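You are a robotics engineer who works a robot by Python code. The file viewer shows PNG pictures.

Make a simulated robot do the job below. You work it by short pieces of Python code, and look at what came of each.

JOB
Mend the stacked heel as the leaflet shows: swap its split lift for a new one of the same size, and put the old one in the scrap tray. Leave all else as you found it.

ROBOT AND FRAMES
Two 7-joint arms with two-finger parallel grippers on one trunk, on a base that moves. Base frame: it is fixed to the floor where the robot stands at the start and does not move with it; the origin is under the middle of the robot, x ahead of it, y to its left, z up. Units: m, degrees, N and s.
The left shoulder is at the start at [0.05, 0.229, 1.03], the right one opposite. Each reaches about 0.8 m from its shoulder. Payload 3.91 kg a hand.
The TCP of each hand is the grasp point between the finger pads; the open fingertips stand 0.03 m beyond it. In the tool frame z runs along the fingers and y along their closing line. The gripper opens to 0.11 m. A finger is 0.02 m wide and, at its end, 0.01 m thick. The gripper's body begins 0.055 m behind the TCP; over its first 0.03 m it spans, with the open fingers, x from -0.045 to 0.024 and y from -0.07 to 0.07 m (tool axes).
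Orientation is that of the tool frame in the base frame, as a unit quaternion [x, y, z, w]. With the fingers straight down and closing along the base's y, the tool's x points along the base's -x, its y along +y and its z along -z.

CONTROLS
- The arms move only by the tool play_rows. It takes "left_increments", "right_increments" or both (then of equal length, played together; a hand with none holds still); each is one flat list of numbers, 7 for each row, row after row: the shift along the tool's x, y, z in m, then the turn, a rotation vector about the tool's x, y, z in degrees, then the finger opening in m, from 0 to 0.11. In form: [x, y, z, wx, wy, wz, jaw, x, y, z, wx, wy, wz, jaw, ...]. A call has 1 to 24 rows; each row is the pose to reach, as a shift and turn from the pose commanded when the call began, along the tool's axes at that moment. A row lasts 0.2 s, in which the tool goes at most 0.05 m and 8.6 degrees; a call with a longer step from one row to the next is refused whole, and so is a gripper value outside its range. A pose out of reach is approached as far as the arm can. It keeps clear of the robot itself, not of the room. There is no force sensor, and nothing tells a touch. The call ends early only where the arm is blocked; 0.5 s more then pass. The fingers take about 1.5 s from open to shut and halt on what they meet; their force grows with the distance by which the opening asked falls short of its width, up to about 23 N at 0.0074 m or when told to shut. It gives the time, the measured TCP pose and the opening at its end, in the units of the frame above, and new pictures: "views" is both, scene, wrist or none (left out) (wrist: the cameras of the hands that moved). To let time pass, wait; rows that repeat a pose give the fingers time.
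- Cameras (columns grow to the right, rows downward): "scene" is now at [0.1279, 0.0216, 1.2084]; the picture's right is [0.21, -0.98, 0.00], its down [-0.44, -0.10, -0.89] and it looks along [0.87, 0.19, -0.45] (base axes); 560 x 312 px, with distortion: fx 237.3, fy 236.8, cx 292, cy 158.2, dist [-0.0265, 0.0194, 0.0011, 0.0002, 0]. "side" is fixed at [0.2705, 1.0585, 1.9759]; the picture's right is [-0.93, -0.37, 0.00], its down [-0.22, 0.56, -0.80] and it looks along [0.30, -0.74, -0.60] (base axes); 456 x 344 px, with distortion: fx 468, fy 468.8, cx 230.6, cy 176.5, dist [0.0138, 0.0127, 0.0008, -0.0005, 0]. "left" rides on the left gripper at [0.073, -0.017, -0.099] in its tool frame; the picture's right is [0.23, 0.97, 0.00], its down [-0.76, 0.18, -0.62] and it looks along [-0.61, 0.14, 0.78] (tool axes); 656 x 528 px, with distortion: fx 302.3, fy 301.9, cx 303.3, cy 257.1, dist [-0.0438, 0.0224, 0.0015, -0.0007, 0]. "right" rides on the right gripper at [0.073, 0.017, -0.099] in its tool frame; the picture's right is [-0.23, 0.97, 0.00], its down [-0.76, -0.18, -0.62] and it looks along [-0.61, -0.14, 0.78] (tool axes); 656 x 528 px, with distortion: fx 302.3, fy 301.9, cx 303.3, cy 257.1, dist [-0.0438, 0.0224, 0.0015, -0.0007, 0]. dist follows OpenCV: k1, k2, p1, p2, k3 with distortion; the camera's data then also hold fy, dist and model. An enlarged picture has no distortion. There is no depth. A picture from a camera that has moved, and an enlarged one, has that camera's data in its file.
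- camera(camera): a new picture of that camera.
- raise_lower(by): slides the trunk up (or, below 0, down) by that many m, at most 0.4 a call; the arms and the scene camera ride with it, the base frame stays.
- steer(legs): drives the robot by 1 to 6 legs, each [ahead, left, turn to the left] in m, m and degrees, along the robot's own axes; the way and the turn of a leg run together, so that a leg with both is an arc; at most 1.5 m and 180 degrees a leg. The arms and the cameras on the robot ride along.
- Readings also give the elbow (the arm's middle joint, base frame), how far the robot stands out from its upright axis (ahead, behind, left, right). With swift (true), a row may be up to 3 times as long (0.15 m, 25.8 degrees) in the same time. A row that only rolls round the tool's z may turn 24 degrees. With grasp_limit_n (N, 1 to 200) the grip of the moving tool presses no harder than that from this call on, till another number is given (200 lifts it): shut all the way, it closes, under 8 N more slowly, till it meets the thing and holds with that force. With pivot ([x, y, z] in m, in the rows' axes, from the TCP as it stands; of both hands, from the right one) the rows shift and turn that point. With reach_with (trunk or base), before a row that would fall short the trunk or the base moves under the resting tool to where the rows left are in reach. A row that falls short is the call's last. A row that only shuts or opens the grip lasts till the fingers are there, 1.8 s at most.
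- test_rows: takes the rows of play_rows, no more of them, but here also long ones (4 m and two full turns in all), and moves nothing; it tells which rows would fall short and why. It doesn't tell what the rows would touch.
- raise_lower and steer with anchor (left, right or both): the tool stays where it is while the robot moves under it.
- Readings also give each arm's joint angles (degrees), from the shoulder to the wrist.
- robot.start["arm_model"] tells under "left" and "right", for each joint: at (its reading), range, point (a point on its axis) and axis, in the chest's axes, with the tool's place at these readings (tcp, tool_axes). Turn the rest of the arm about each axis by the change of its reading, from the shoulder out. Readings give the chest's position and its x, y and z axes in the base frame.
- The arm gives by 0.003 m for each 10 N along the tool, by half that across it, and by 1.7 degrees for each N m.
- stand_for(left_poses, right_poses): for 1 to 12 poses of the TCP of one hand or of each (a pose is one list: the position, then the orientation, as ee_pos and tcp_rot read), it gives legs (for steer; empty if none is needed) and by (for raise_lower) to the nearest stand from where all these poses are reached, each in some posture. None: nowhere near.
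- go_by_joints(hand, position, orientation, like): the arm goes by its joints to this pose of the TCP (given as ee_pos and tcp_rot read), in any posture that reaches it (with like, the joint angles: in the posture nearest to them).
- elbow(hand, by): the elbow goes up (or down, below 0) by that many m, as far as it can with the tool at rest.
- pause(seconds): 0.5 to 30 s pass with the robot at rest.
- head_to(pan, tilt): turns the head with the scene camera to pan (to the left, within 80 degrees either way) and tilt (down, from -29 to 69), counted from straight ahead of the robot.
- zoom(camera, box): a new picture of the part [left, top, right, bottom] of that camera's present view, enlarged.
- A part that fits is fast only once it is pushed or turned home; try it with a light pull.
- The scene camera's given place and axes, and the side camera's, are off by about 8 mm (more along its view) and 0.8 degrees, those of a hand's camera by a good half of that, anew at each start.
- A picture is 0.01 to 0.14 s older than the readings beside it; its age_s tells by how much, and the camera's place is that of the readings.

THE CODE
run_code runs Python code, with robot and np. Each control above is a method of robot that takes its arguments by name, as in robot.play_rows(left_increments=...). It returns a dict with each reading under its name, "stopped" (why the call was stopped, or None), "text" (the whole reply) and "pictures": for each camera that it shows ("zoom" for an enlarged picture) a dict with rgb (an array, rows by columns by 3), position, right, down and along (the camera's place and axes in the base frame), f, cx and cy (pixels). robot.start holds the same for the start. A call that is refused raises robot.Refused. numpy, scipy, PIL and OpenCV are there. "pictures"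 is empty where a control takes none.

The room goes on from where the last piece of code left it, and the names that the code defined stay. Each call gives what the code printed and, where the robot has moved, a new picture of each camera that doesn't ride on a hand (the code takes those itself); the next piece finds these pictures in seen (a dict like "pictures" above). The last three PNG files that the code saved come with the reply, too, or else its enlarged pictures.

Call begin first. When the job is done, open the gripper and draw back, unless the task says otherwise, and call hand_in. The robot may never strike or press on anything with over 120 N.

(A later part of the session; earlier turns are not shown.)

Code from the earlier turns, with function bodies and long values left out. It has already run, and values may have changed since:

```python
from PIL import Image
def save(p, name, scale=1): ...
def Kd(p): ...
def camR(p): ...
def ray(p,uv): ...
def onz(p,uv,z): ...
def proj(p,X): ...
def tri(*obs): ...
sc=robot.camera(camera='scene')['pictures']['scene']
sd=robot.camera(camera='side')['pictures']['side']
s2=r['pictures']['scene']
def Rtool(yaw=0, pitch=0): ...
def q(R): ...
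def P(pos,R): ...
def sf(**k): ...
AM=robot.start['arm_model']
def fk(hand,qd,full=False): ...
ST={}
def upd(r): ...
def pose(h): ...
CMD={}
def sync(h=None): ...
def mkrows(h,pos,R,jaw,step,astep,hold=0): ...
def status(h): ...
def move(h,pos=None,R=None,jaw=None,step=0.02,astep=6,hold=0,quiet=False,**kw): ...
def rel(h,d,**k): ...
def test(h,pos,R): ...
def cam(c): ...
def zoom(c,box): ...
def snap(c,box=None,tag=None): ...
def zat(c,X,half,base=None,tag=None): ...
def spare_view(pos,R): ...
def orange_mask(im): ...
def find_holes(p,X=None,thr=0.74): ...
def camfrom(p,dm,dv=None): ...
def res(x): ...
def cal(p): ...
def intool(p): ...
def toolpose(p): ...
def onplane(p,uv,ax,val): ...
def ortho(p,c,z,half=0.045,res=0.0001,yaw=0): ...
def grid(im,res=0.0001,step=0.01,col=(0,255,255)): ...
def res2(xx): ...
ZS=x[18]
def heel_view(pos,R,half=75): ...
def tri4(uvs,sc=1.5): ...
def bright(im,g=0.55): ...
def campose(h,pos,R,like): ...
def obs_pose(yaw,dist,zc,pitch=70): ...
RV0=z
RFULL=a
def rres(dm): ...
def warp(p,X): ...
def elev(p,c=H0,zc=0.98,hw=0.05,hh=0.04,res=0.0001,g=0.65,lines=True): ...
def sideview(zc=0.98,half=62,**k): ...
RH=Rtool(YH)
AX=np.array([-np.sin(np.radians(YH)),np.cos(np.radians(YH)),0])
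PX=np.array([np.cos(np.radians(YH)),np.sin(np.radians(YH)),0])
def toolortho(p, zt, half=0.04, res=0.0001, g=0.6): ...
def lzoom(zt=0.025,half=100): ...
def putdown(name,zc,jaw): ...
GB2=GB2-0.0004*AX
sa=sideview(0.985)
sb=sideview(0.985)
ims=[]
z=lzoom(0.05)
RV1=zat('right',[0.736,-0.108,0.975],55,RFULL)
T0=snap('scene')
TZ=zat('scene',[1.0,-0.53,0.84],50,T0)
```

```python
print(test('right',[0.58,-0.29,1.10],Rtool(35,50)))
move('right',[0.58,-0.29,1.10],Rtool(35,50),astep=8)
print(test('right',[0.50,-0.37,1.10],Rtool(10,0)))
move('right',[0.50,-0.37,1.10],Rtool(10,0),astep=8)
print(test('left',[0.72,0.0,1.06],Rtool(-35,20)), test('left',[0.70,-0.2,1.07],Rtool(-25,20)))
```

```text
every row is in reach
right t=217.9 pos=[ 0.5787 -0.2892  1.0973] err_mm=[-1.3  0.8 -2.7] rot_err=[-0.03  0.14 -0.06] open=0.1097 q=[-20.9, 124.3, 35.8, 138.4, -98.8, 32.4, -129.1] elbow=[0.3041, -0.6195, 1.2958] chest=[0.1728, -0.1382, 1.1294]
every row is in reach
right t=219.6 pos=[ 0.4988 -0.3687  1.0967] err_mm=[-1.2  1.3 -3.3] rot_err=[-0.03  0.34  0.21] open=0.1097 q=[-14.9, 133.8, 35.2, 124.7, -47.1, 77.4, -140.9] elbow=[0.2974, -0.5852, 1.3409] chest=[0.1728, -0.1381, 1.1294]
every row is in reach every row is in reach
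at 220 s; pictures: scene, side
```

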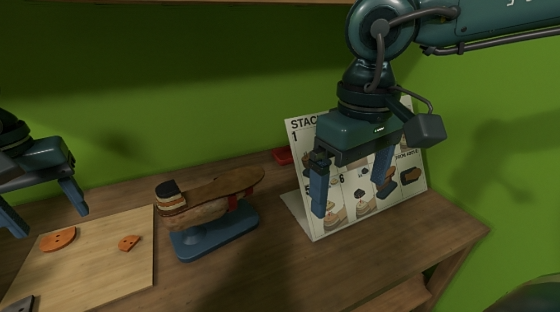

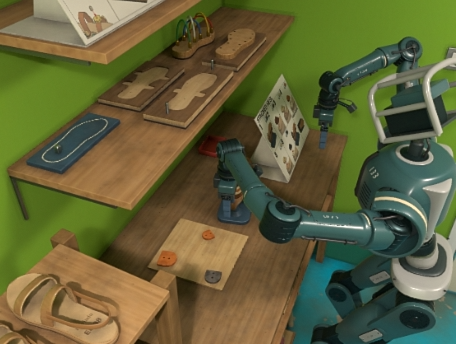

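```python
TC=np.array([1.0,-0.53,0.84]); TV=[]
for pos,R in [([0.77,-0.01,1.065],Rtool(-45,35)),([0.80,-0.20,1.065],Rtool(-45,35))]:
    t=test('left',pos,R); print(t)
    if not t.startswith('every'): break
    move('left',pos,R,hold=2)
    a=snap('left'); z=zat('left',TC,70,a); z['full']=a; TV.append(z)
Image.fromarray(np.hstack([t['full']['rgb'][::-1,::-1] for t in TV])).save('a.png')
Image.fromarray(np.hstack([bright(t['rgb']) for t in TV])).resize((984*len(TV),792),Image.LANCZOS).save('b.png')
```

```text
left hand would fall short: row 8 (row 8: joint 7 at its end (1 is at the shoulder); short by 0.008 m and 5.0 degrees; another posture of the arm reaches the last pose; with reach_with the robot looks for a place from which the rows are in reach)
Traceback (most recent call last):
  File "code54", line 8, in <module>
    Image.fromarray(np.hstack([t['full']['rgb'][::-1,::-1] for t in TV])).save('a.png')
                    ~~~~~~~~~^^^^^^^^^^^^^^^^^^^^^^^^^^^^^^^^^^^^^^^^^^^
ValueError: need at least one array to concatenate
at 220 s; pictures: scene, side
```

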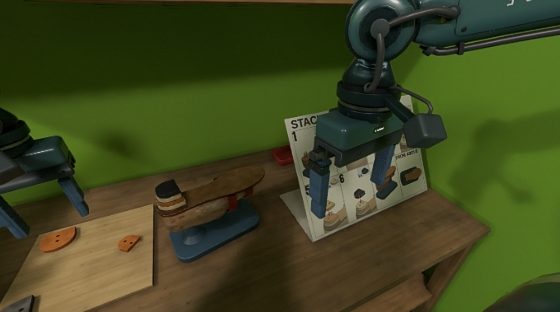

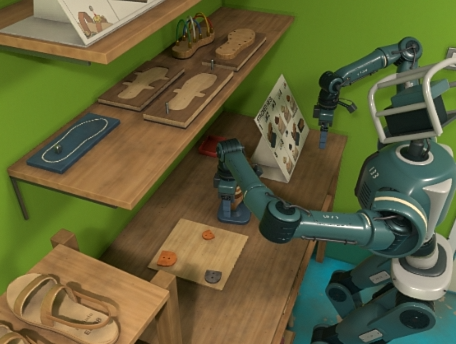

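```python
for pos,R in [([0.77,-0.01,1.065],Rtool(-35,35)),([0.80,-0.20,1.065],Rtool(-35,35))]:
    t=test('left',pos,R); print(t)
    if not t.startswith('every'): break
    move('left',pos,R,hold=2)
    a=snap('left'); z=zat('left',TC,70,a); z['full']=a; TV.append(z)
if TV:
    Image.fromarray(np.hstack([t['full']['rgb'] for t in TV])).resize((984*len(TV),792),Image.LANCZOS).save('a.png')
    Image.fromarray(np.hstack([bright(t['rgb']) for t in TV])).resize((984*len(TV),792),Image.LANCZOS).save('b.png')
```

```text
every row is in reach
left t=222.1 pos=[ 0.7705 -0.0094  1.0648] err_mm=[ 0.5  0.6 -0.2] rot_err=[ 0.08 -0.3   0.03] open=0.0607 q=[103.5, 38.6, -93.2, 88.1, -89.5, 61.7, -163.3] elbow=[0.473, 0.2658, 1.1887] chest=[0.1746, -0.1394, 1.1308]
every row is in reach
left t=224.7 pos=[ 0.7999 -0.1979  1.065 ] err_mm=[-0.1  2.1  0. ] rot_err=[ 0.01 -0.16 -0.01] open=0.0607 q=[101.9, 5.9, -92.6, 62.0, -92.9, 62.0, -155.6] elbow=[0.5266, 0.1023, 1.1966] chest=[0.1746, -0.1391, 1.1308]
at 225 s; pictures: scene, side, a.png, b.png
```

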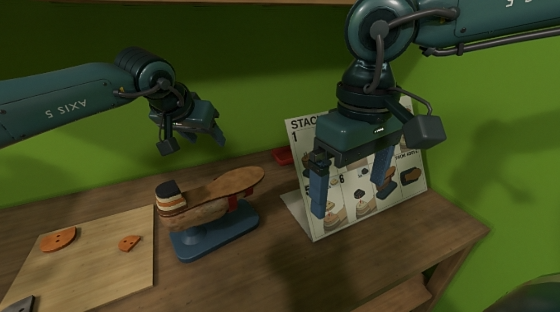

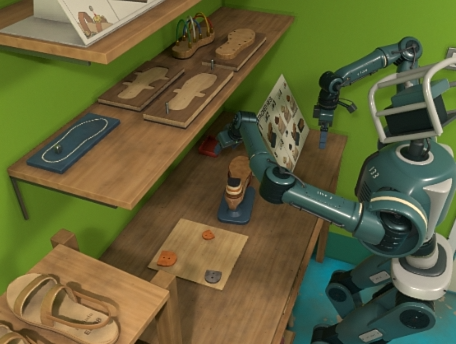

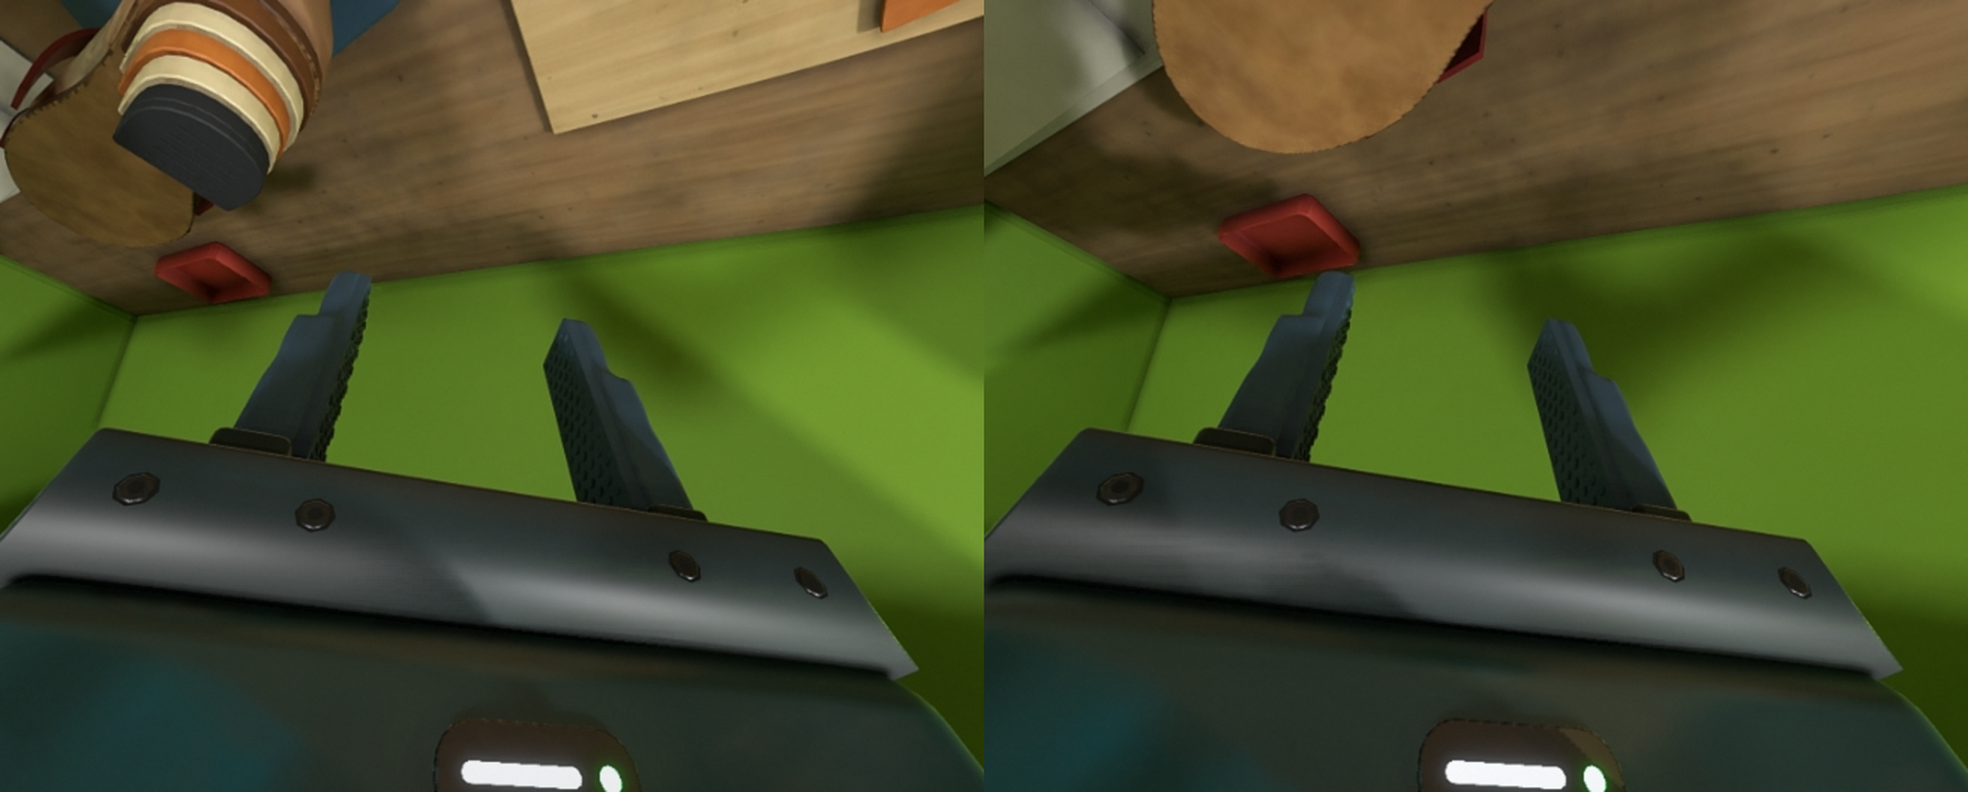

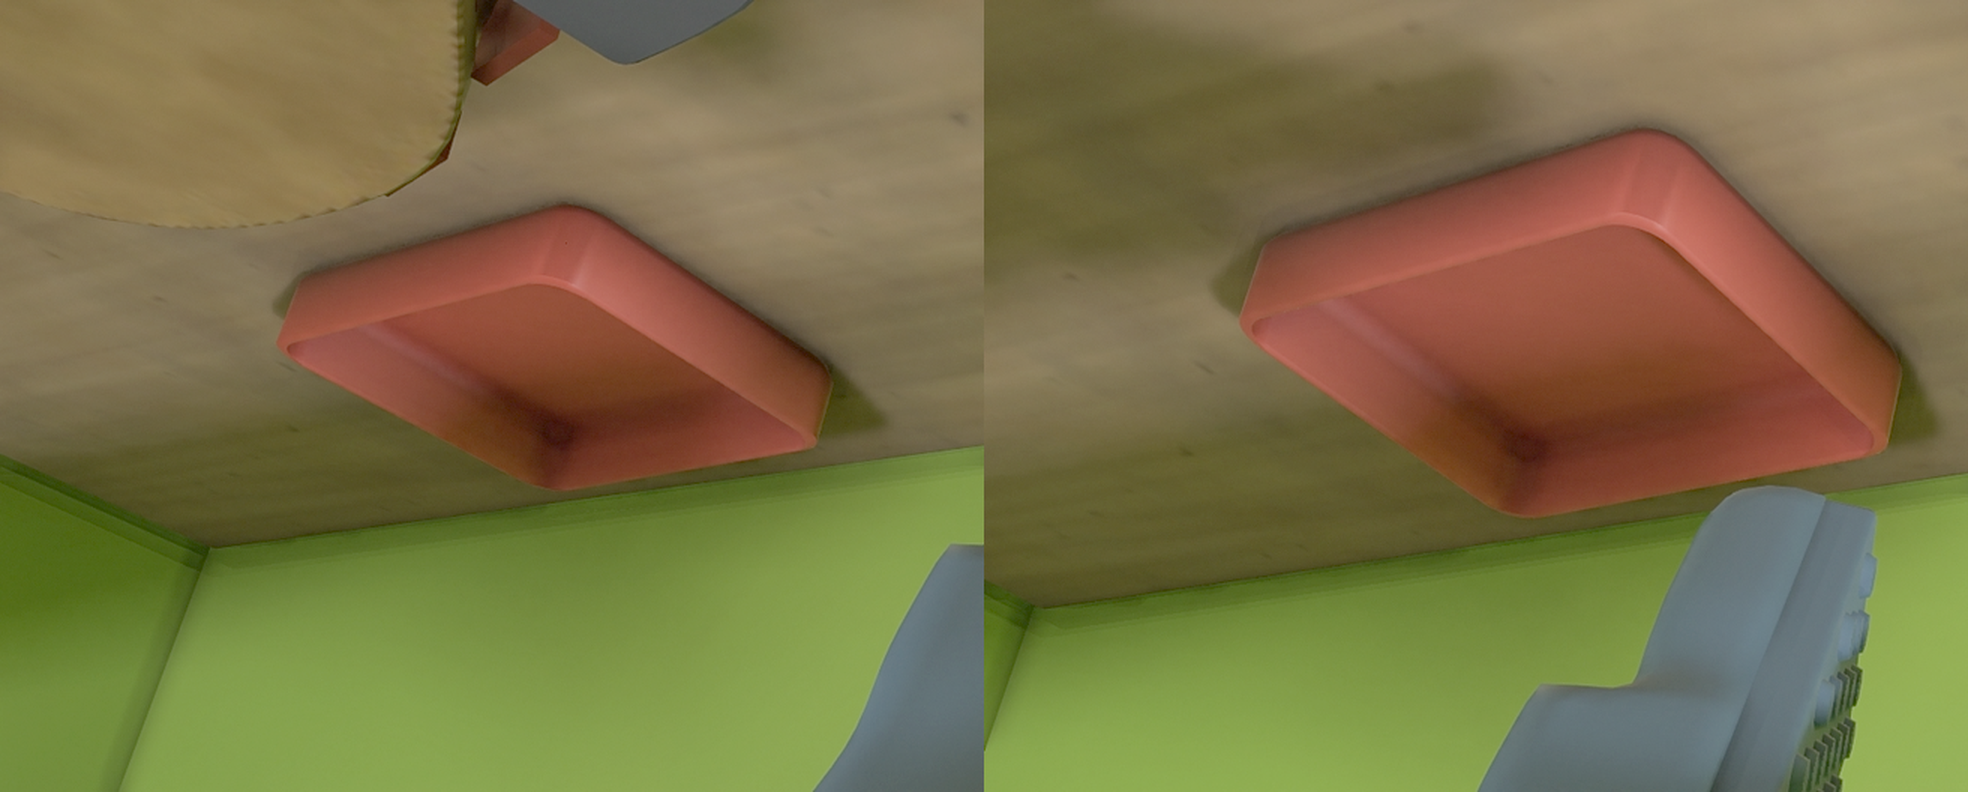

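```python
t1,t2=cal(TV[0]),cal(TV[1])
for n,u1,u2 in [('near-left top',(562,280),(1640-984,218)),('near-left bot',(574,205),(1655-984,128)),('near-right',(280,348),(1242-984,322)),('far-left',(816,445),(1886-984,446)),('far-right',(552,489),(1520-984,516)),('wall corner',(210,548),(1040-984,607))]:
    print(n,tri((t1,np.array(u1)/1.5),(t2,np.array(u2)/1.5)), onz(t2,np.array(u2)/1.5,0.845))
f2_=cal(TV[1]['full'])
print('toe',[onz(f2_,np.array(uv)/1.5,0.947) for uv in [(1200-984,115),(1160-984,50),(1300-984,152),(1400-984,125),(1480-984,15)]])
print('leaflet foot',onz(f2_,np.array((1160-984,68))/1.5,0.82),onz(f2_,np.array((0,175))/1.5,0.82))
print('leaflet TL',tri((s2,(435,228.5)),(T0,(285,118.5)),(sd,(636/2.5,299/2.5))), tri((sc,(331,83)),(T0,(285,118.5))))
print('leaflet TR',tri((sc,(434,77)),(T0,(410,95)),(sd,(705/2.5,186/2.5))))
print('leaflet foot', onz(T0,(279,194),0.82),onz(T0,(313,241),0.82), 'check heel', onz(T0,(168,187),0.9935))
```

```text
near-left top (array([ 0.9494, -0.4398,  0.8434]), [0.0007, 0.0007]) [ 0.9468 -0.4375  0.845 ]
near-left bot (array([ 0.9456, -0.4381,  0.8243]), [0.0004, 0.0004]) [ 0.9263 -0.4164  0.845 ]
near-right (array([ 0.9488, -0.5533,  0.8485]), [0.0006, 0.0006]) [ 0.9515 -0.5583  0.845 ]
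far-left (array([ 1.0286, -0.432 ,  0.8473]), [0.0008, 0.0008]) [ 1.0302 -0.4339  0.845 ]
far-right (array([ 1.0332, -0.5503,  0.8477]), [0.0003, 0.0003]) [ 1.0363 -0.5542  0.845 ]
wall corner (array([ 1.0691, -0.7998,  0.829 ]), [0.0003, 0.0003]) [ 1.0466 -0.7613  0.845 ]
toe [array([ 0.7789, -0.3249,  0.947 ]), array([ 0.7529, -0.3143,  0.947 ]), array([ 0.8096, -0.295 ,  0.947 ]), array([ 0.8108, -0.2424,  0.947 ]), array([ 0.7814, -0.197 ,  0.947 ])]
leaflet foot [ 0.8105 -0.4617  0.82  ] [ 0.8269 -0.7691  0.82  ]
leaflet TL (array([ 0.7594, -0.3865,  1.0784]), [0.0106, 0.0041, 0.0143]) (array([ 0.7584, -0.3845,  1.0754]), [0.0018, 0.0018])
leaflet TR (array([ 0.7893, -0.829 ,  1.0687]), [0.0048, 0.0086, 0.0133])
leaflet foot [ 0.7946 -0.3745  0.82  ] [ 0.6038 -0.3836  0.82  ] check heel [ 0.7245 -0.112   0.9935]
at 225 s; pictures: none, as the robot has not moved
```

```python
_m=AM['left']; _ax=np.array(_m['axis'],float); _ax/=np.linalg.norm(_ax,axis=1)[:,None]; _pt=np.array(_m['point'],float); _at=np.array(_m['at'],float); _rg=np.array(_m['range'],float)
_Ks=[np.array([[0,-a[2],a[1]],[a[2],0,-a[0]],[-a[1],a[0],0]]) for a in _ax]
def fkL(qd):
    R=np.eye(3);t=np.zeros(3);pts=np.zeros((7,3))
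    for i in range(7):
        pts[i]=R@_pt[i]+t; th=np.radians(qd[i]-_at[i]); K=_Ks[i]
        Ri=np.eye(3)+np.sin(th)*K+(1-np.cos(th))*K@K
        t=t+R@(_pt[i]-Ri@_pt[i]); R=R@Ri
    return R@np.array(_m['tcp'])+t, R@np.array(_m['tool_axes']).T, pts
def world(qd,base):
    bx,by,hd,cz=base; c,s_=np.cos(np.radians(hd)),np.sin(np.radians(hd)); Rb=np.array([[c,-s_,0],[s_,c,0],[0,0,1]]); o=np.array([bx,by,cz])
    p,R,pts=fkL(qd); return Rb@p+o,Rb@R,pts@Rb.T+o
def dbox(P_,lo,hi): return np.linalg.norm(np.maximum(np.maximum(np.array(lo)-P_,P_-np.array(hi)),0),axis=1)
def dleaf(P_):
    # leaflet as a prism: face from (0.595,0.82) to (0.765,1.082), back to (0.82,0.82); y < -0.378
    T=np.array([[0.595,0.82],[0.765,1.082],[0.82,0.82]]); Q=P_[:,[0,2]].copy(); Q[:,0]-=np.clip(-0.385-P_[:,1],0,1)*0.05
    ds=[];ins=np.ones(len(Q),bool)
    for i in range(3):
        a,b=T[i],T[(i+1)%3]; e=b-a; tt=np.clip((Q-a)@e/(e@e),0,1); ds.append(np.linalg.norm(Q-a-tt[:,None]*e,axis=1)); ins&=((Q-a)[:,0]*e[1]-(Q-a)[:,1]*e[0])>0
    d2=np.where(ins,0,np.min(ds,0)); return np.hypot(d2,np.maximum(P_[:,1]+0.378,0))
def spheres(p,R,pts):
    S=[];r=[]
    for a,b,ra,rb in [(pts[1],pts[3],0.06,0.058),(pts[3],pts[5],0.055,0.042),(pts[5],p-0.085*R[:,2],0.045,0.045)]:
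        for f in np.linspace(0,1,9): S.append(a+(b-a)*f); r.append(ra+(rb-ra)*f)
    for loc,rr_ in [((-0.01,0.05,-0.08),0.04),((-0.01,-0.05,-0.08),0.04),((0.082,-0.019,-0.11),0.03),((0.06,-0.01,-0.15),0.03)]:
        S.append(p+R@np.array(loc)); r.append(rr_)
    return np.array(S),np.array(r)
def clear(p,R,pts,tips=False):
    S,r=spheres(p,R,pts)
    if tips: S=np.vstack([S,p+0.02*R[:,2]]); r=np.r_[r,0.035]
    return dict(leaf=(dleaf(S)-r).min(),shelf=(dbox(S,(0.74,-0.9,1.30),(1.1,0.45,1.40))-r).min(),shoe=(dbox(S,(0.70,-0.335,0.82),(0.825,-0.07,0.95))-r).min(),heel=(dbox(S,(0.70,-0.14,0.82),(0.77,-0.07,0.995))-r).min(),wall=(1.065-S[:,0]-r).min(),table=(dbox(S,(0.44,-0.9,0.7),(1.1,0.45,0.825))-r).min())
print(world(ST['left_joint angles'],(0.1746,-0.1391,-0.1,1.1308))[0],ST['left_ee_pos'],clear(*world(ST['left_joint angles'],(0.1746,-0.1391,-0.1,1.1308))))
from scipy.optimize import minimize
TGT=np.array([0.985,-0.49,0.833])
def solve(hd,bx,pitch,q0,by0=-0.2):
    def unpack(x): return x[:7]*100,(bx,x[7],hd,x[8])
    def eq(x):
        p,R,pts=world(*unpack(x)); return np.r_[(p+0.025*R[:,2]-TGT)*10,R[2,1],R[2,2]+np.cos(np.radians(pitch))]
    def ine(x):
        c=clear(*world(*unpack(x))); c.pop('table'); c['wall']+=0.03; return (np.array(list(c.values()))-x[9])*10
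    b=[((lo+8)/100,(hi-8)/100) for lo,hi in _rg]; b[3]=(0.25,1.3); b+=[(-0.45,0.1),(1.05,1.26),(-0.1,0.2)]
    s=minimize(lambda x:-x[9]*10,np.r_[np.array(q0)/100,by0,1.13,0],bounds=b,constraints=[dict(type='eq',fun=eq),dict(type='ineq',fun=ine)],method='SLSQP',options=dict(maxiter=80))
    qd,base=unpack(s.x); p,R,pts=world(qd,base)
    return s.success and np.abs(eq(s.x)).max()<1e-2,qd,base,s.x[9],R,pts
import time; t0=time.time()
for hd in (-30,-45,-60,-90):
    for pitch in (20,35,50):
        ok,qd,base,c,R,pts=solve(hd,0.175,pitch,[95,20-hd*0.5,-92,45,-90,60,-140])
        print(hd,pitch,ok,np.round(qd),np.round(base,3),round(c,3),'yaw',round(np.degrees(np.arctan2(R[1,2],R[0,2]))),'elbow',pts[3],'camz',round(R[2,0],2))
print(time.time()-t0)
```

```text
[ 0.8008 -0.1984  1.0649] [0.7999, -0.1979, 1.065] {'leaf': np.float64(0.1304287144534543), 'shelf': np.float64(0.03965778767901154), 'shoe': np.float64(0.12872586139275088), 'heel': np.float64(0.0840899866897825), 'wall': np.float64(0.2267739294659248), 'table': np.float64(0.2528041556888445)}
-30 20 False [  85.   25.  -75.   25. -108.   72. -164.] [  0.175  -0.45  -30.      1.05 ] -0.04 yaw -15 elbow [ 0.6398 -0.3207  1.0318] camz -0.34
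-30 35 True [  90.   34. -100.   46.  -92.   49. -164.] [  0.175  -0.417 -30.      1.05 ] -0.024 yaw -30 elbow [ 0.6434 -0.2442  1.0456] camz -0.57
-30 50 True [  92.   33. -117.   52.  -85.   22. -164.] [  0.175  -0.37  -30.      1.064] -0.001 yaw -39 elbow [ 0.6435 -0.196   1.0636] camz -0.77
-45 20 True [  91.   49. -105.   46.  -85.   62. -164.] [  0.175  -0.403 -45.      1.079] -0.016 yaw -27 elbow [ 0.6829 -0.2765  1.0791] camz -0.34
-45 35 True [  91.   49. -101.   54.  -92.   48. -164.] [  0.175  -0.324 -45.      1.05 ] 0.01 yaw -38 elbow [ 0.6829 -0.1978  1.0497] camz -0.57
-45 50 True [  85.   35. -136.   51. -121.   57.  -63.] [  0.175  -0.449 -45.      1.194] -0.047 yaw 25 elbow [ 0.6736 -0.3869  1.1546] camz -0.77
-60 20 True [  92.   64. -108.   52.  -85.   59. -164.] [  0.175  -0.318 -60.      1.093] 0.007 yaw -33 elbow [ 0.709  -0.247   1.0922] camz -0.34
-60 35 True [  92.   64. -108.   59.  -90.   43. -164.] [  0.175  -0.25  -60.      1.073] 0.029 yaw -43 elbow [ 0.709  -0.1783  1.0731] camz -0.57
-60 50 True [  78.   66. -139.   41. -151.  -43. -107.] [  0.175  -0.363 -60.      1.188] 0.041 yaw -75 elbow [ 0.7051 -0.2667  1.1454] camz -0.77
-90 20 True [  76.   94.  -91.   53.  -86.   59. -164.] [  0.175  -0.19  -90.      1.091] 0.011 yaw -35 elbow [ 0.7147 -0.2404  1.091 ] camz -0.34
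-90 35 False [  76.   94.  -93.   60.  -90.   42. -164.] [  0.175  -0.125 -90.      1.079] 0.032 yaw -44 elbow [ 0.7147 -0.1749  1.0782] camz -0.57
-90 50 True [  59.   93. -128.   49. -135.  -40. -112.] [  0.175  -0.222 -90.      1.172] 0.044 yaw -73 elbow [ 0.7144 -0.2652  1.1619] camz -0.77
5.013936281204224
at 225 s; pictures: none, as the robot has not moved
```

```python
SOL={}
for hd in (-45,-60,-75,-90):
    for pitch in (20,35,50):
        ok,qd,base,c,R,pts=solve(hd,0.175,pitch,[88,20-hd*0.7,-105,55,-85,55,0],by0=-0.2)
        SOL[hd,pitch]=(qd,base)
        print(hd,pitch,ok,np.round(qd),np.round(base,3),round(c,3),'yaw',round(np.degrees(np.arctan2(R[1,2],R[0,2]))),'elbow',pts[3],'camz',round(R[2,0],2),{k:round(float(v),3) for k,v in clear(*world(qd,base)).items()})
```

```text
-45 20 True [ 89.  49. -92.  40. -84.  68. -14.] [  0.175  -0.4   -45.      1.05 ] -0.006 yaw -49 elbow [ 0.6829 -0.2736  1.0457] camz 0.34 {'leaf': -0.006, 'shelf': 0.203, 'shoe': 0.039, 'heel': 0.086, 'wall': 0.015, 'table': 0.063}
-45 35 True [  92.   48. -112.   43.  -54.   46.  -34.] [  0.175  -0.344 -45.      1.071] 0.036 yaw -62 elbow [ 0.6829 -0.2175  1.0712] camz 0.57 {'leaf': 0.036, 'shelf': 0.178, 'shoe': 0.036, 'heel': 0.052, 'wall': 0.028, 'table': 0.048}
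-45 50 True [  83.   52. -139.   34.   20.   48.  -99.] [  0.175  -0.434 -45.      1.154] 0.029 yaw -74 elbow [ 0.679  -0.2789  1.1135] camz 0.77 {'leaf': 0.029, 'shelf': 0.138, 'shoe': 0.029, 'heel': 0.122, 'wall': 0.017, 'table': 0.028}
-60 20 True [ 91.  63. -96.  45. -80.  67. -19.] [  0.175  -0.314 -60.      1.052] 0.02 yaw -59 elbow [ 0.709  -0.2438  1.0518] camz 0.34 {'leaf': 0.02, 'shelf': 0.192, 'shoe': 0.044, 'heel': 0.06, 'wall': 0.018, 'table': 0.063}
-60 35 True [  94.   63. -123.   49.  -46.   39.  -38.] [  0.175  -0.276 -60.      1.107] 0.052 yaw -66 elbow [ 0.709  -0.2048  1.1072] camz 0.57 {'leaf': 0.052, 'shelf': 0.137, 'shoe': 0.052, 'heel': 0.072, 'wall': 0.022, 'table': 0.048}
-60 50 True [  79.   66. -139.   40.   28.   45. -106.] [  0.175  -0.361 -60.      1.181] 0.042 yaw -76 elbow [ 0.7053 -0.2661  1.1402] camz 0.77 {'leaf': 0.042, 'shelf': 0.105, 'shoe': 0.042, 'heel': 0.123, 'wall': 0.012, 'table': 0.028}
-75 20 True [ 92.  79. -99.  47. -78.  67. -21.] [  0.175  -0.245 -75.      1.056] 0.03 yaw -63 elbow [ 0.7198 -0.2337  1.0561] camz 0.34 {'leaf': 0.03, 'shelf': 0.187, 'shoe': 0.048, 'heel': 0.054, 'wall': 0.017, 'table': 0.063}
-75 35 True [  99.   78. -130.   53.  -50.   35.  -30.] [  0.175  -0.206 -75.      1.12 ] 0.056 yaw -63 elbow [ 0.7198 -0.1953  1.1201] camz 0.57 {'leaf': 0.056, 'shelf': 0.123, 'shoe': 0.056, 'heel': 0.079, 'wall': 0.026, 'table': 0.048}
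-75 50 False [  62.   76. -128.   55.  -92.  -19.   34.] [  0.175  -0.29  -75.      1.26 ] 0.02 yaw -50 elbow [ 0.715  -0.2738  1.206 ] camz 0.77 {'leaf': 0.02, 'shelf': 0.039, 'shoe': 0.02, 'heel': 0.155, 'wall': 0.057, 'table': 0.028}
-90 20 False [  27.   93. -111.   44.   17.   41.  -77.] [  0.175  -0.362 -90.      1.224] 0.027 yaw -63 elbow [ 0.7146 -0.4067  1.2187] camz 0.34 {'leaf': 0.027, 'shelf': 0.027, 'shoe': 0.125, 'heel': 0.263, 'wall': 0.016, 'table': 0.063}
-90 35 False [ 64.  94. -94.  51. -49.  37. -34.] [  0.175  -0.15  -90.      1.115] 0.055 yaw -64 elbow [ 0.7147 -0.1989  1.1138] camz 0.57 {'leaf': 0.055, 'shelf': 0.13, 'shoe': 0.055, 'heel': 0.075, 'wall': 0.025, 'table': 0.048}
-90 50 False [  30.   94. -100.   49. -135.  -42.   69.] [  0.175  -0.218 -90.      1.159] 0.045 yaw -75 elbow [ 0.7146 -0.2647  1.1571] camz 0.77 {'leaf': 0.045, 'shelf': 0.087, 'shoe': 0.045, 'heel': 0.128, 'wall': 0.015, 'table': 0.028}
at 225 s; pictures: none, as the robot has not moved
```

```python
move('left',[0.72,-0.02,1.065],Rtool(0,10),astep=8,step=0.025,quiet=True)
move('left',[0.67,0.12,1.0],Rtool(70,0),astep=8,step=0.025,quiet=True)
move('left',[0.66,0.15,0.96],Rtool(140,0),astep=8,quiet=True)
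move('left',[0.66,0.16,0.94],Rtool(192,0),astep=8,quiet=True)
RG=Rtool(192,-35); print(RG)
GC_=np.array([0.6905,0.1795,0]); GT=GC_-0.011*PX
print(test('left',GT+[0,0,0.885],RG))
move('left',GT+[0,0,0.90],RG,jaw=0.066,quiet=True)
move('left',GT+[0,0,0.878],RG,step=0.008,hold=2)
z=lzoom(0.04,120); save(z,'a.png',1.3)
Image.fromarray(grid(bright(ortho(cal(z),GC_,ZS,half=0.04,yaw=12)))).save('b.png'); print(toolpose(z)[0])
```

```text
[[ 0.8013  0.2079  0.561 ]
 [ 0.1703 -0.9781  0.1193]
 [ 0.5736  0.     -0.8192]]
every row is in reach
left t=235.6 pos=[0.6809 0.1761 0.8784] err_mm=[ 1.2 -1.1  0.4] rot_err=[-0.   -0.12  0.27] open=0.0662 q=[101.6, 62.0, -122.8, 113.4, -132.0, 56.0, 81.6] elbow=[0.3857, 0.3548, 1.1491] chest=[0.1735, -0.1392, 1.1285]
[0.6806 0.178  0.879 ]
at 236 s; pictures: scene, side, a.png, b.png
```

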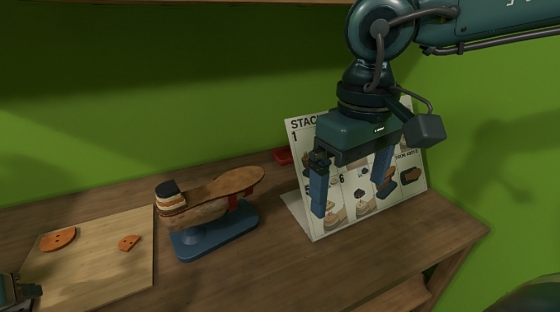

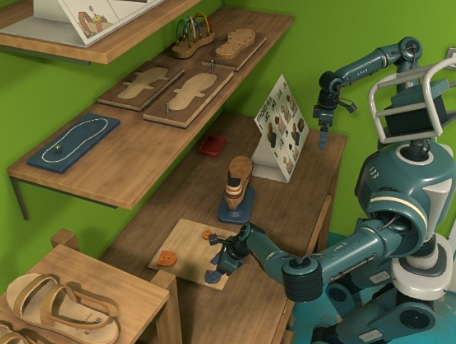

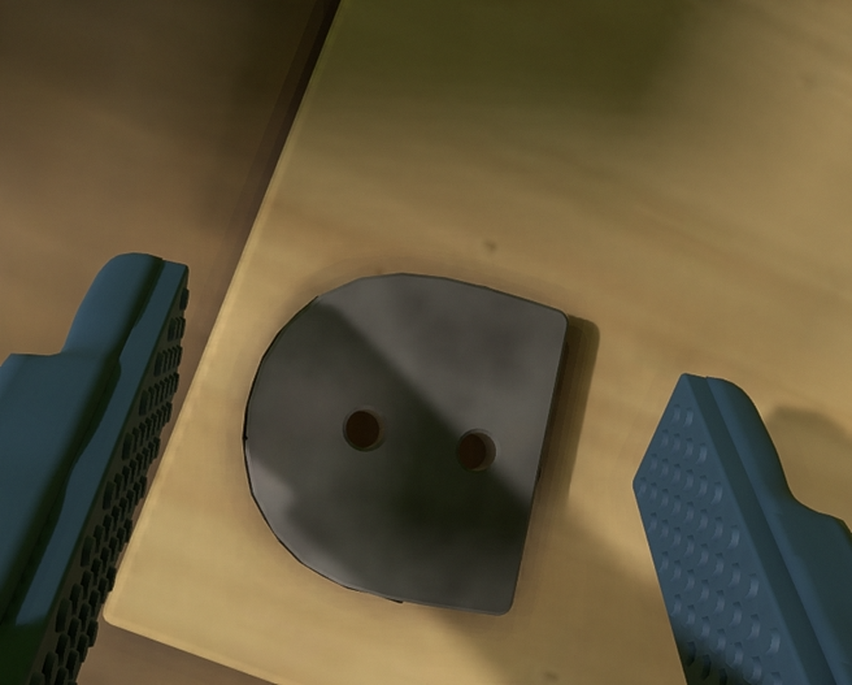

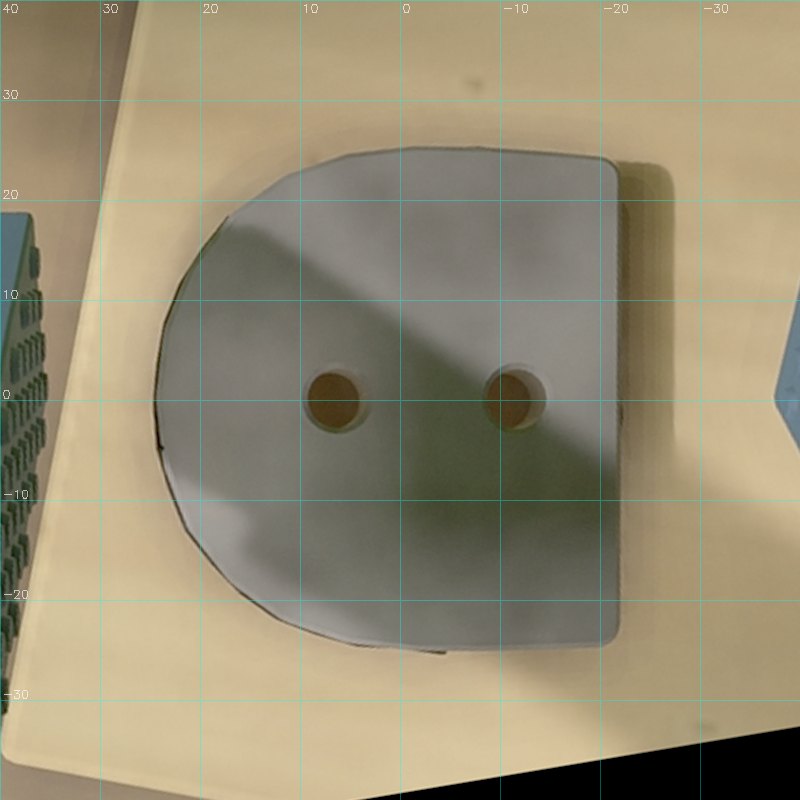

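```python
move('left',GT+0.0007*AX-0.0008*PX+[0,0,0.8595],RG,step=0.004,hold=2)
move('left',jaw=0.050,hold=1,quiet=True)
move('left',jaw=0.0,hold=4)
za=lzoom(0.03,120)
rel('left',[0,0,0.03],step=0.005,hold=2)
zb=lzoom(0.03,120); HOLD0=zb
Image.fromarray(np.hstack([bright(za['rgb']),bright(zb['rgb'])])).save('a.png')
upd(robot.head_to(pan=30,tilt=40)); s_=zat('scene',CMD['left'][0],47); save(s_,'b.png',2)
```

```text
left t=237.1 pos=[0.6795 0.1776 0.8598] err_mm=[ 0.7 -0.1  0.3] rot_err=[ 0.02 -0.01  0.17] open=0.0662 q=[98.8, 61.5, -122.9, 112.4, -135.0, 54.7, 83.6] elbow=[0.3847, 0.3555, 1.1423] chest=[0.1735, -0.1392, 1.1285]
left t=239.3 pos=[0.6808 0.1775 0.8611] err_mm=[ 2.  -0.2  1.6] rot_err=[-0.09 -0.02  0.13] open=0.0449 q=[98.7, 61.3, -122.9, 112.3, -134.9, 54.6, 83.6] elbow=[0.3895, 0.3505, 1.1431] chest=[0.1735, -0.1392, 1.1285]
left t=241.0 pos=[0.6792 0.1779 0.8891] err_mm=[ 0.4  0.2 -0.4] rot_err=[-0.04 -0.12  0.38] open=0.0449 q=[102.2, 63.2, -121.0, 114.4, -130.5, 57.6, 79.8] elbow=[0.3778, 0.3585, 1.1529] chest=[0.1736, -0.1391, 1.1285]
at 243 s; pictures: scene, side, a.png, b.png
```

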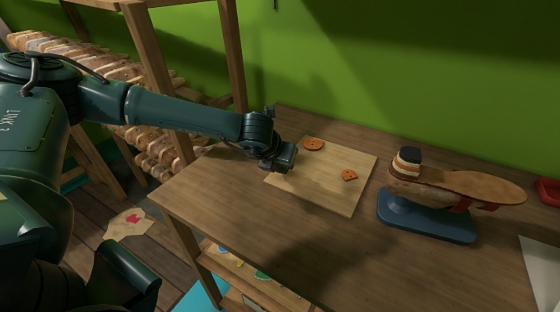

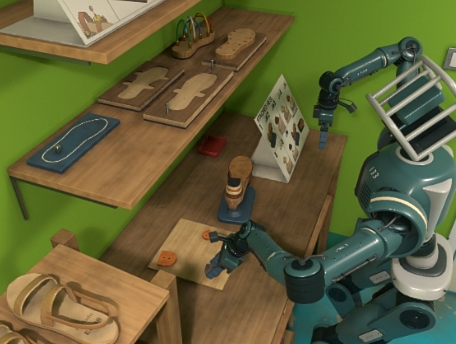

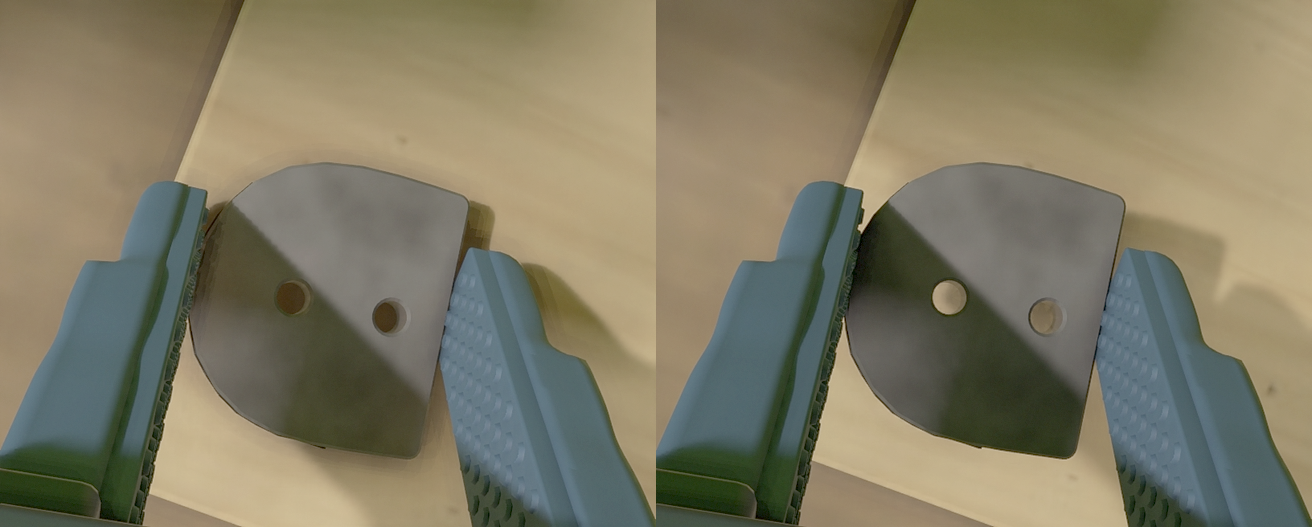

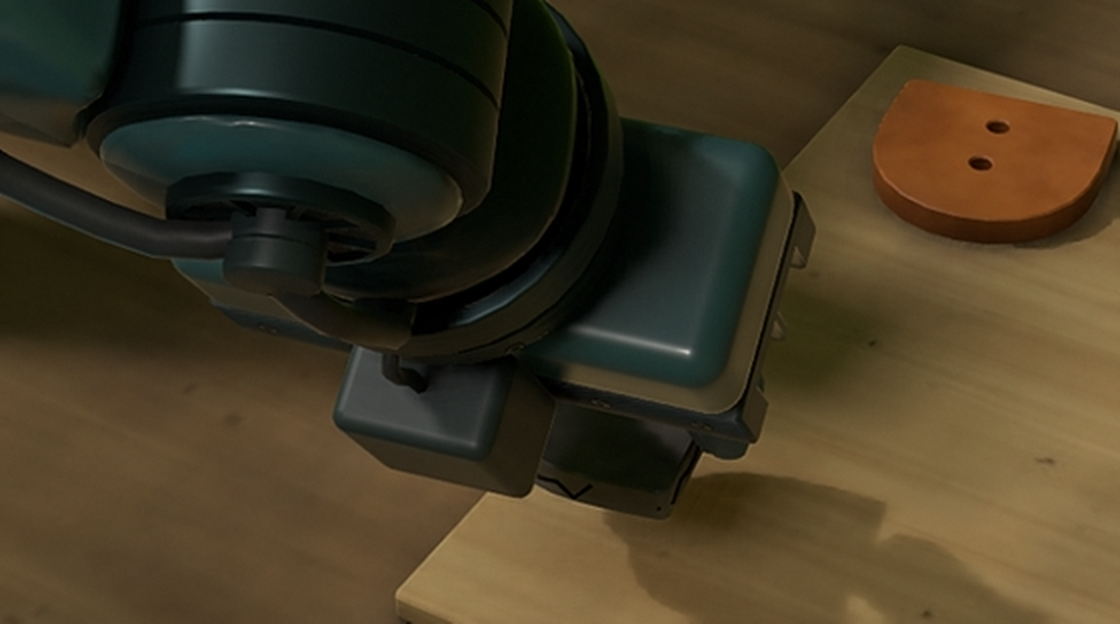

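```python
def basenow():
    x_,y_,h_=ST['robot x, y, heading']; c=ST['chest position']; return (c[0],c[1],h_,c[2])
def chk():
    c=clear(*world(ST['left_joint angles'],basenow()),tips=True); print('base',np.round(basenow(),3),{k:round(float(v),3) for k,v in c.items()})
move('left',[0.68,0.15,1.0],RG,step=0.02,quiet=True)
R1=Rtool(150,-35); print(test('left',[0.74,0.0,1.05],R1))
move('left',[0.74,0.0,1.05],R1,step=0.02); chk()
upd(robot.head_to(pan=15,tilt=30))
r=upd(robot.steer(legs=[[-0.065,0,0]],anchor='left')); sync(); print(r['stopped'],status('left')); chk()
```

```text
every row is in reach
left t=246.6 pos=[ 0.7415 -0.0017  1.05  ] err_mm=[ 1.5 -1.7  0. ] rot_err=[-0.34 -0.09  0.13] open=0.0449 q=[111.7, 42.3, -105.8, 98.2, -90.5, 55.1, 29.0] elbow=[0.4518, 0.2825, 1.2162] chest=[0.1735, -0.1394, 1.1317]
base [ 0.174 -0.139 -0.1    1.132] {'leaf': 0.334, 'shelf': 0.066, 'shoe': 0.071, 'heel': 0.04, 'wall': 0.28, 'table': 0.174}
None left t=249.5 pos=[ 0.7421 -0.0017  1.0513] err_mm=[0. 0. 0.] rot_err=[0. 0. 0.] open=0.0449 q=[106.9, 34.3, -103.1, 79.7, -85.4, 55.1, 17.1] elbow=[0.4149, 0.2446, 1.2047] chest=[0.109, -0.1394, 1.1325]
base [ 0.109 -0.139 -0.1    1.132] {'leaf': 0.333, 'shelf': 0.065, 'shoe': 0.071, 'heel': 0.04, 'wall': 0.278, 'table': 0.175}
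at 250 s; pictures: scene, side
```

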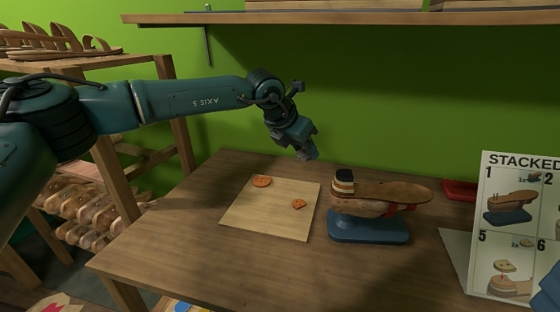

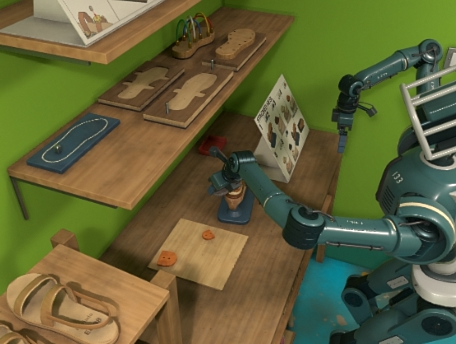

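```python
r=upd(robot.steer(legs=[[0,0,-25]],anchor='left')); sync(); print(r['stopped'],status('left')); chk()
R2=Rtool(135,-35)
move('left',[0.76,-0.04,1.07],R2,step=0.015,quiet=True)
print(test('left',[0.80,-0.19,1.07],R2))
move('left',[0.80,-0.19,1.07],R2,step=0.015); chk()
upd(robot.head_to(pan=25,tilt=30))
```

```text
None left t=253.5 pos=[0.7408 0.0027 1.0503] err_mm=[0. 0. 0.] rot_err=[0. 0. 0.] open=0.0449 q=[115.7, 76.7, -105.8, 105.0, -96.1, 64.9, 25.3] elbow=[0.4485, 0.2849, 1.1652] chest=[0.1087, -0.1383, 1.1305]
base [  0.109  -0.138 -24.9     1.13 ] {'leaf': 0.337, 'shelf': 0.065, 'shoe': 0.073, 'heel': 0.042, 'wall': 0.279, 'table': 0.175}
every row is in reach
left t=257.5 pos=[ 0.8012 -0.1894  1.0694] err_mm=[ 1.2  0.6 -0.6] rot_err=[0.1  0.21 0.01] open=0.0449 q=[109.2, 42.1, -103.2, 74.8, -83.7, 59.3, 13.1] elbow=[0.5428, 0.127, 1.2015] chest=[0.1098, -0.1394, 1.1263]
base [  0.11   -0.139 -24.9     1.126] {'leaf': 0.148, 'shelf': 0.031, 'shoe': 0.069, 'heel': 0.057, 'wall': 0.218, 'table': 0.194}
at 259 s; pictures: scene, side
```

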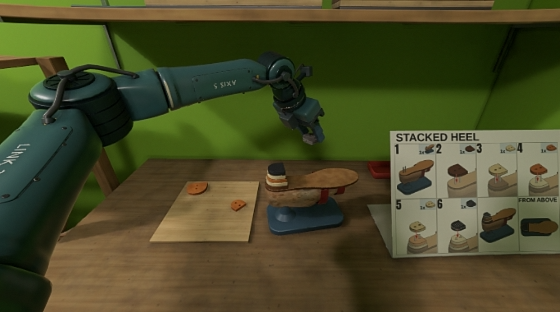

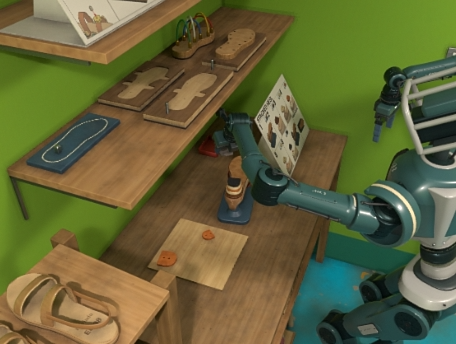

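```python
print(test('left',[0.86,-0.21,1.045],R2))
move('left',[0.86,-0.21,1.045],R2,step=0.012); chk()
r=upd(robot.steer(legs=[[0,0,-25]],anchor='left')); sync(); print(r['stopped'],status('left')); chk()
if not r['stopped'] and ST['left_elbow'][0]<0.66:
    r=upd(robot.steer(legs=[[0,0,-25]],anchor='left')); sync(); print(r['stopped'],status('left')); chk()
upd(robot.head_to(pan=65,tilt=30)); print(ST['stands out'],status('right'))
```

```text
every row is in reach
left t=260.2 pos=[ 0.8618 -0.2099  1.0444] err_mm=[ 1.8  0.1 -0.6] rot_err=[0.1  0.21 0.01] open=0.0449 q=[101.6, 30.7, -100.0, 50.6, -79.0, 58.4, -1.1] elbow=[0.5582, 0.062, 1.1821] chest=[0.1098, -0.1394, 1.1263]
base [  0.11   -0.139 -24.9     1.126] {'leaf': 0.133, 'shelf': 0.056, 'shoe': 0.054, 'heel': 0.089, 'wall': 0.156, 'table': 0.167}
None left t=264.2 pos=[ 0.8624 -0.2029  1.0447] err_mm=[0. 0. 0.] rot_err=[0. 0. 0.] open=0.0449 q=[109.4, 77.4, -101.4, 82.7, -93.0, 63.7, 11.1] elbow=[0.5958, 0.0999, 1.1557] chest=[0.1099, -0.1395, 1.1325]
base [  0.11   -0.14  -49.4     1.132] {'leaf': 0.139, 'shelf': 0.054, 'shoe': 0.056, 'heel': 0.088, 'wall': 0.156, 'table': 0.168}
None left t=268.2 pos=[ 0.8624 -0.2073  1.0439] err_mm=[0. 0. 0.] rot_err=[0. 0. 0.] open=0.0452 q=[113.5, 117.8, -87.1, 93.5, -101.9, 79.1, 3.0] elbow=[0.5857, 0.0613, 1.0819] chest=[0.1092, -0.1394, 1.1302]
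base [  0.109  -0.139 -74.7     1.13 ] {'leaf': 0.136, 'shelf': 0.055, 'shoe': 0.056, 'heel': 0.089, 'wall': 0.156, 'table': 0.168}
[0.375, 0.295, 0.75, 0.517] right t=269.7 pos=[-0.0259 -0.5137  1.0972] err_mm=[0. 0. 0.] rot_err=[-0.1   0.06  0.  ] open=0.1097 q=[-14.9, 133.8, 35.2, 124.8, -47.3, 77.3, -140.9] elbow=[-0.2873, -0.3799, 1.3425] chest=[0.1092, -0.1395, 1.1302]
at 270 s; pictures: scene, side
```

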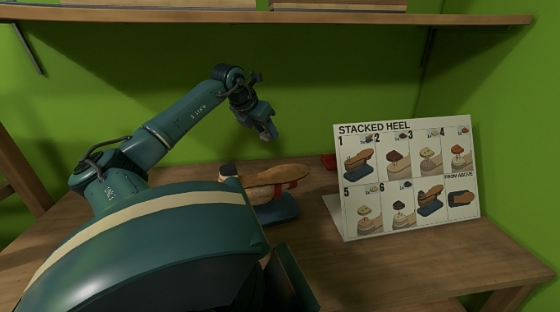

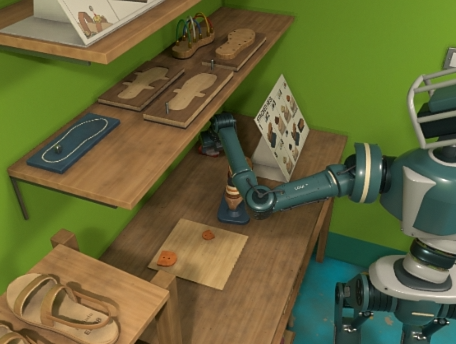

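```python
r=upd(robot.elbow(hand='left',by=0.08)); print(r['stopped'],status('left')); chk()
R3=Rtool(122,-35); print(test('left',[0.92,-0.30,1.02],R3))
move('left',[0.92,-0.30,1.02],R3,step=0.012); chk()
r=upd(robot.steer(legs=[[0.08,0.045,0]],anchor='left')); sync(); print(r['stopped'],status('left')); chk()
a=snap('left'); save(a,'a.png',1.3)
```

```text
None left t=271.2 pos=[ 0.8623 -0.2075  1.0442] err_mm=[-0.1 -0.2  0.3] rot_err=[-0.07  0.03 -0.13] open=0.0452 q=[81.2, 120.4, -74.0, 93.5, -87.4, 63.1, 4.5] elbow=[0.5758, 0.0782, 1.1555] chest=[0.1105, -0.1386, 1.1296]
base [  0.11   -0.139 -74.7     1.13 ] {'leaf': 0.136, 'shelf': 0.055, 'shoe': 0.056, 'heel': 0.089, 'wall': 0.155, 'table': 0.169}
every row is in reach
left t=273.6 pos=[ 0.9181 -0.3002  1.0203] err_mm=[-1.9 -0.2  0.3] rot_err=[-0.16  0.08  0.09] open=0.0452 q=[79.7, 99.8, -73.3, 69.3, -81.9, 62.7, -15.2] elbow=[0.6305, -0.017, 1.1426] chest=[0.1105, -0.1388, 1.1297]
base [  0.11   -0.139 -74.7     1.13 ] {'leaf': 0.085, 'shelf': 0.079, 'shoe': 0.078, 'heel': 0.104, 'wall': 0.093, 'table': 0.145}
None left t=276.2 pos=[ 0.9166 -0.3015  1.0207] err_mm=[0. 0. 0.] rot_err=[0. 0. 0.] open=0.0452 q=[79.6, 118.0, -76.7, 91.5, -78.9, 59.3, -10.6] elbow=[0.6454, 0.002, 1.1561] chest=[0.1728, -0.2044, 1.1268]
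base [  0.173  -0.204 -74.7     1.127] {'leaf': 0.083, 'shelf': 0.078, 'shoe': 0.077, 'heel': 0.115, 'wall': 0.095, 'table': 0.145}
at 276 s; pictures: scene, side, a.png
```

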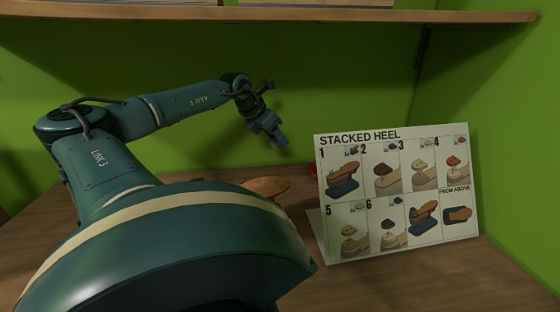

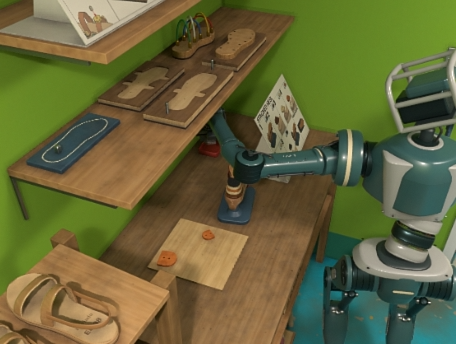

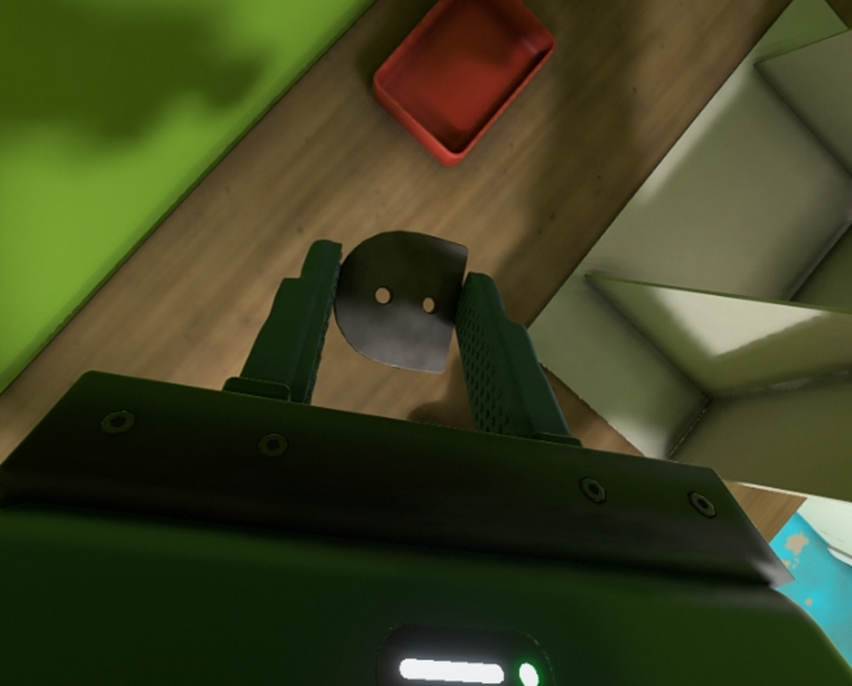

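```python
ca=cal(a)
for uv in [(450,163),(374,82),(553,42)]: print(onz(ca,np.array(uv)/1.3,0.846))
print('back wall',onz(ca,np.array((190,195))/1.3,0.823),'leaflet foot',onz(ca,np.array((527,328))/1.3,0.825))
R4=Rtool(120,-35); FW=np.array([np.cos(np.radians(-60)),np.sin(np.radians(-60)),0])
TT=np.array([0.9895,-0.490,0])-0.0115*FW
print(TT,test('left',TT+[0,0,0.86],R4))
move('left',[0.955,-0.40,0.97],R4,step=0.012); chk()
a=snap('left'); save(a,'a.png',1.3)
```

```text
[ 0.9492 -0.4302  0.846 ]
[ 1.0297 -0.4321  0.846 ]
[ 0.9556 -0.558   0.846 ]
back wall [ 1.0764 -0.2789  0.823 ] leaflet foot [ 0.8078 -0.3879  0.825 ]
[ 0.9838 -0.48    0.    ] every row is in reach
left t=278.7 pos=[ 0.9546 -0.4024  0.9706] err_mm=[-0.4 -2.4  0.6] rot_err=[-0.04  0.21 -0.18] open=0.0452 q=[75.1, 99.0, -78.5, 75.5, -80.6, 53.0, -10.9] elbow=[0.6967, -0.0861, 1.1368] chest=[0.1727, -0.2046, 1.1268]
base [  0.173  -0.205 -74.7     1.127] {'leaf': 0.066, 'shelf': 0.109, 'shoe': 0.069, 'heel': 0.085, 'wall': 0.054, 'table': 0.094}
at 279 s; pictures: scene, side, a.png
```

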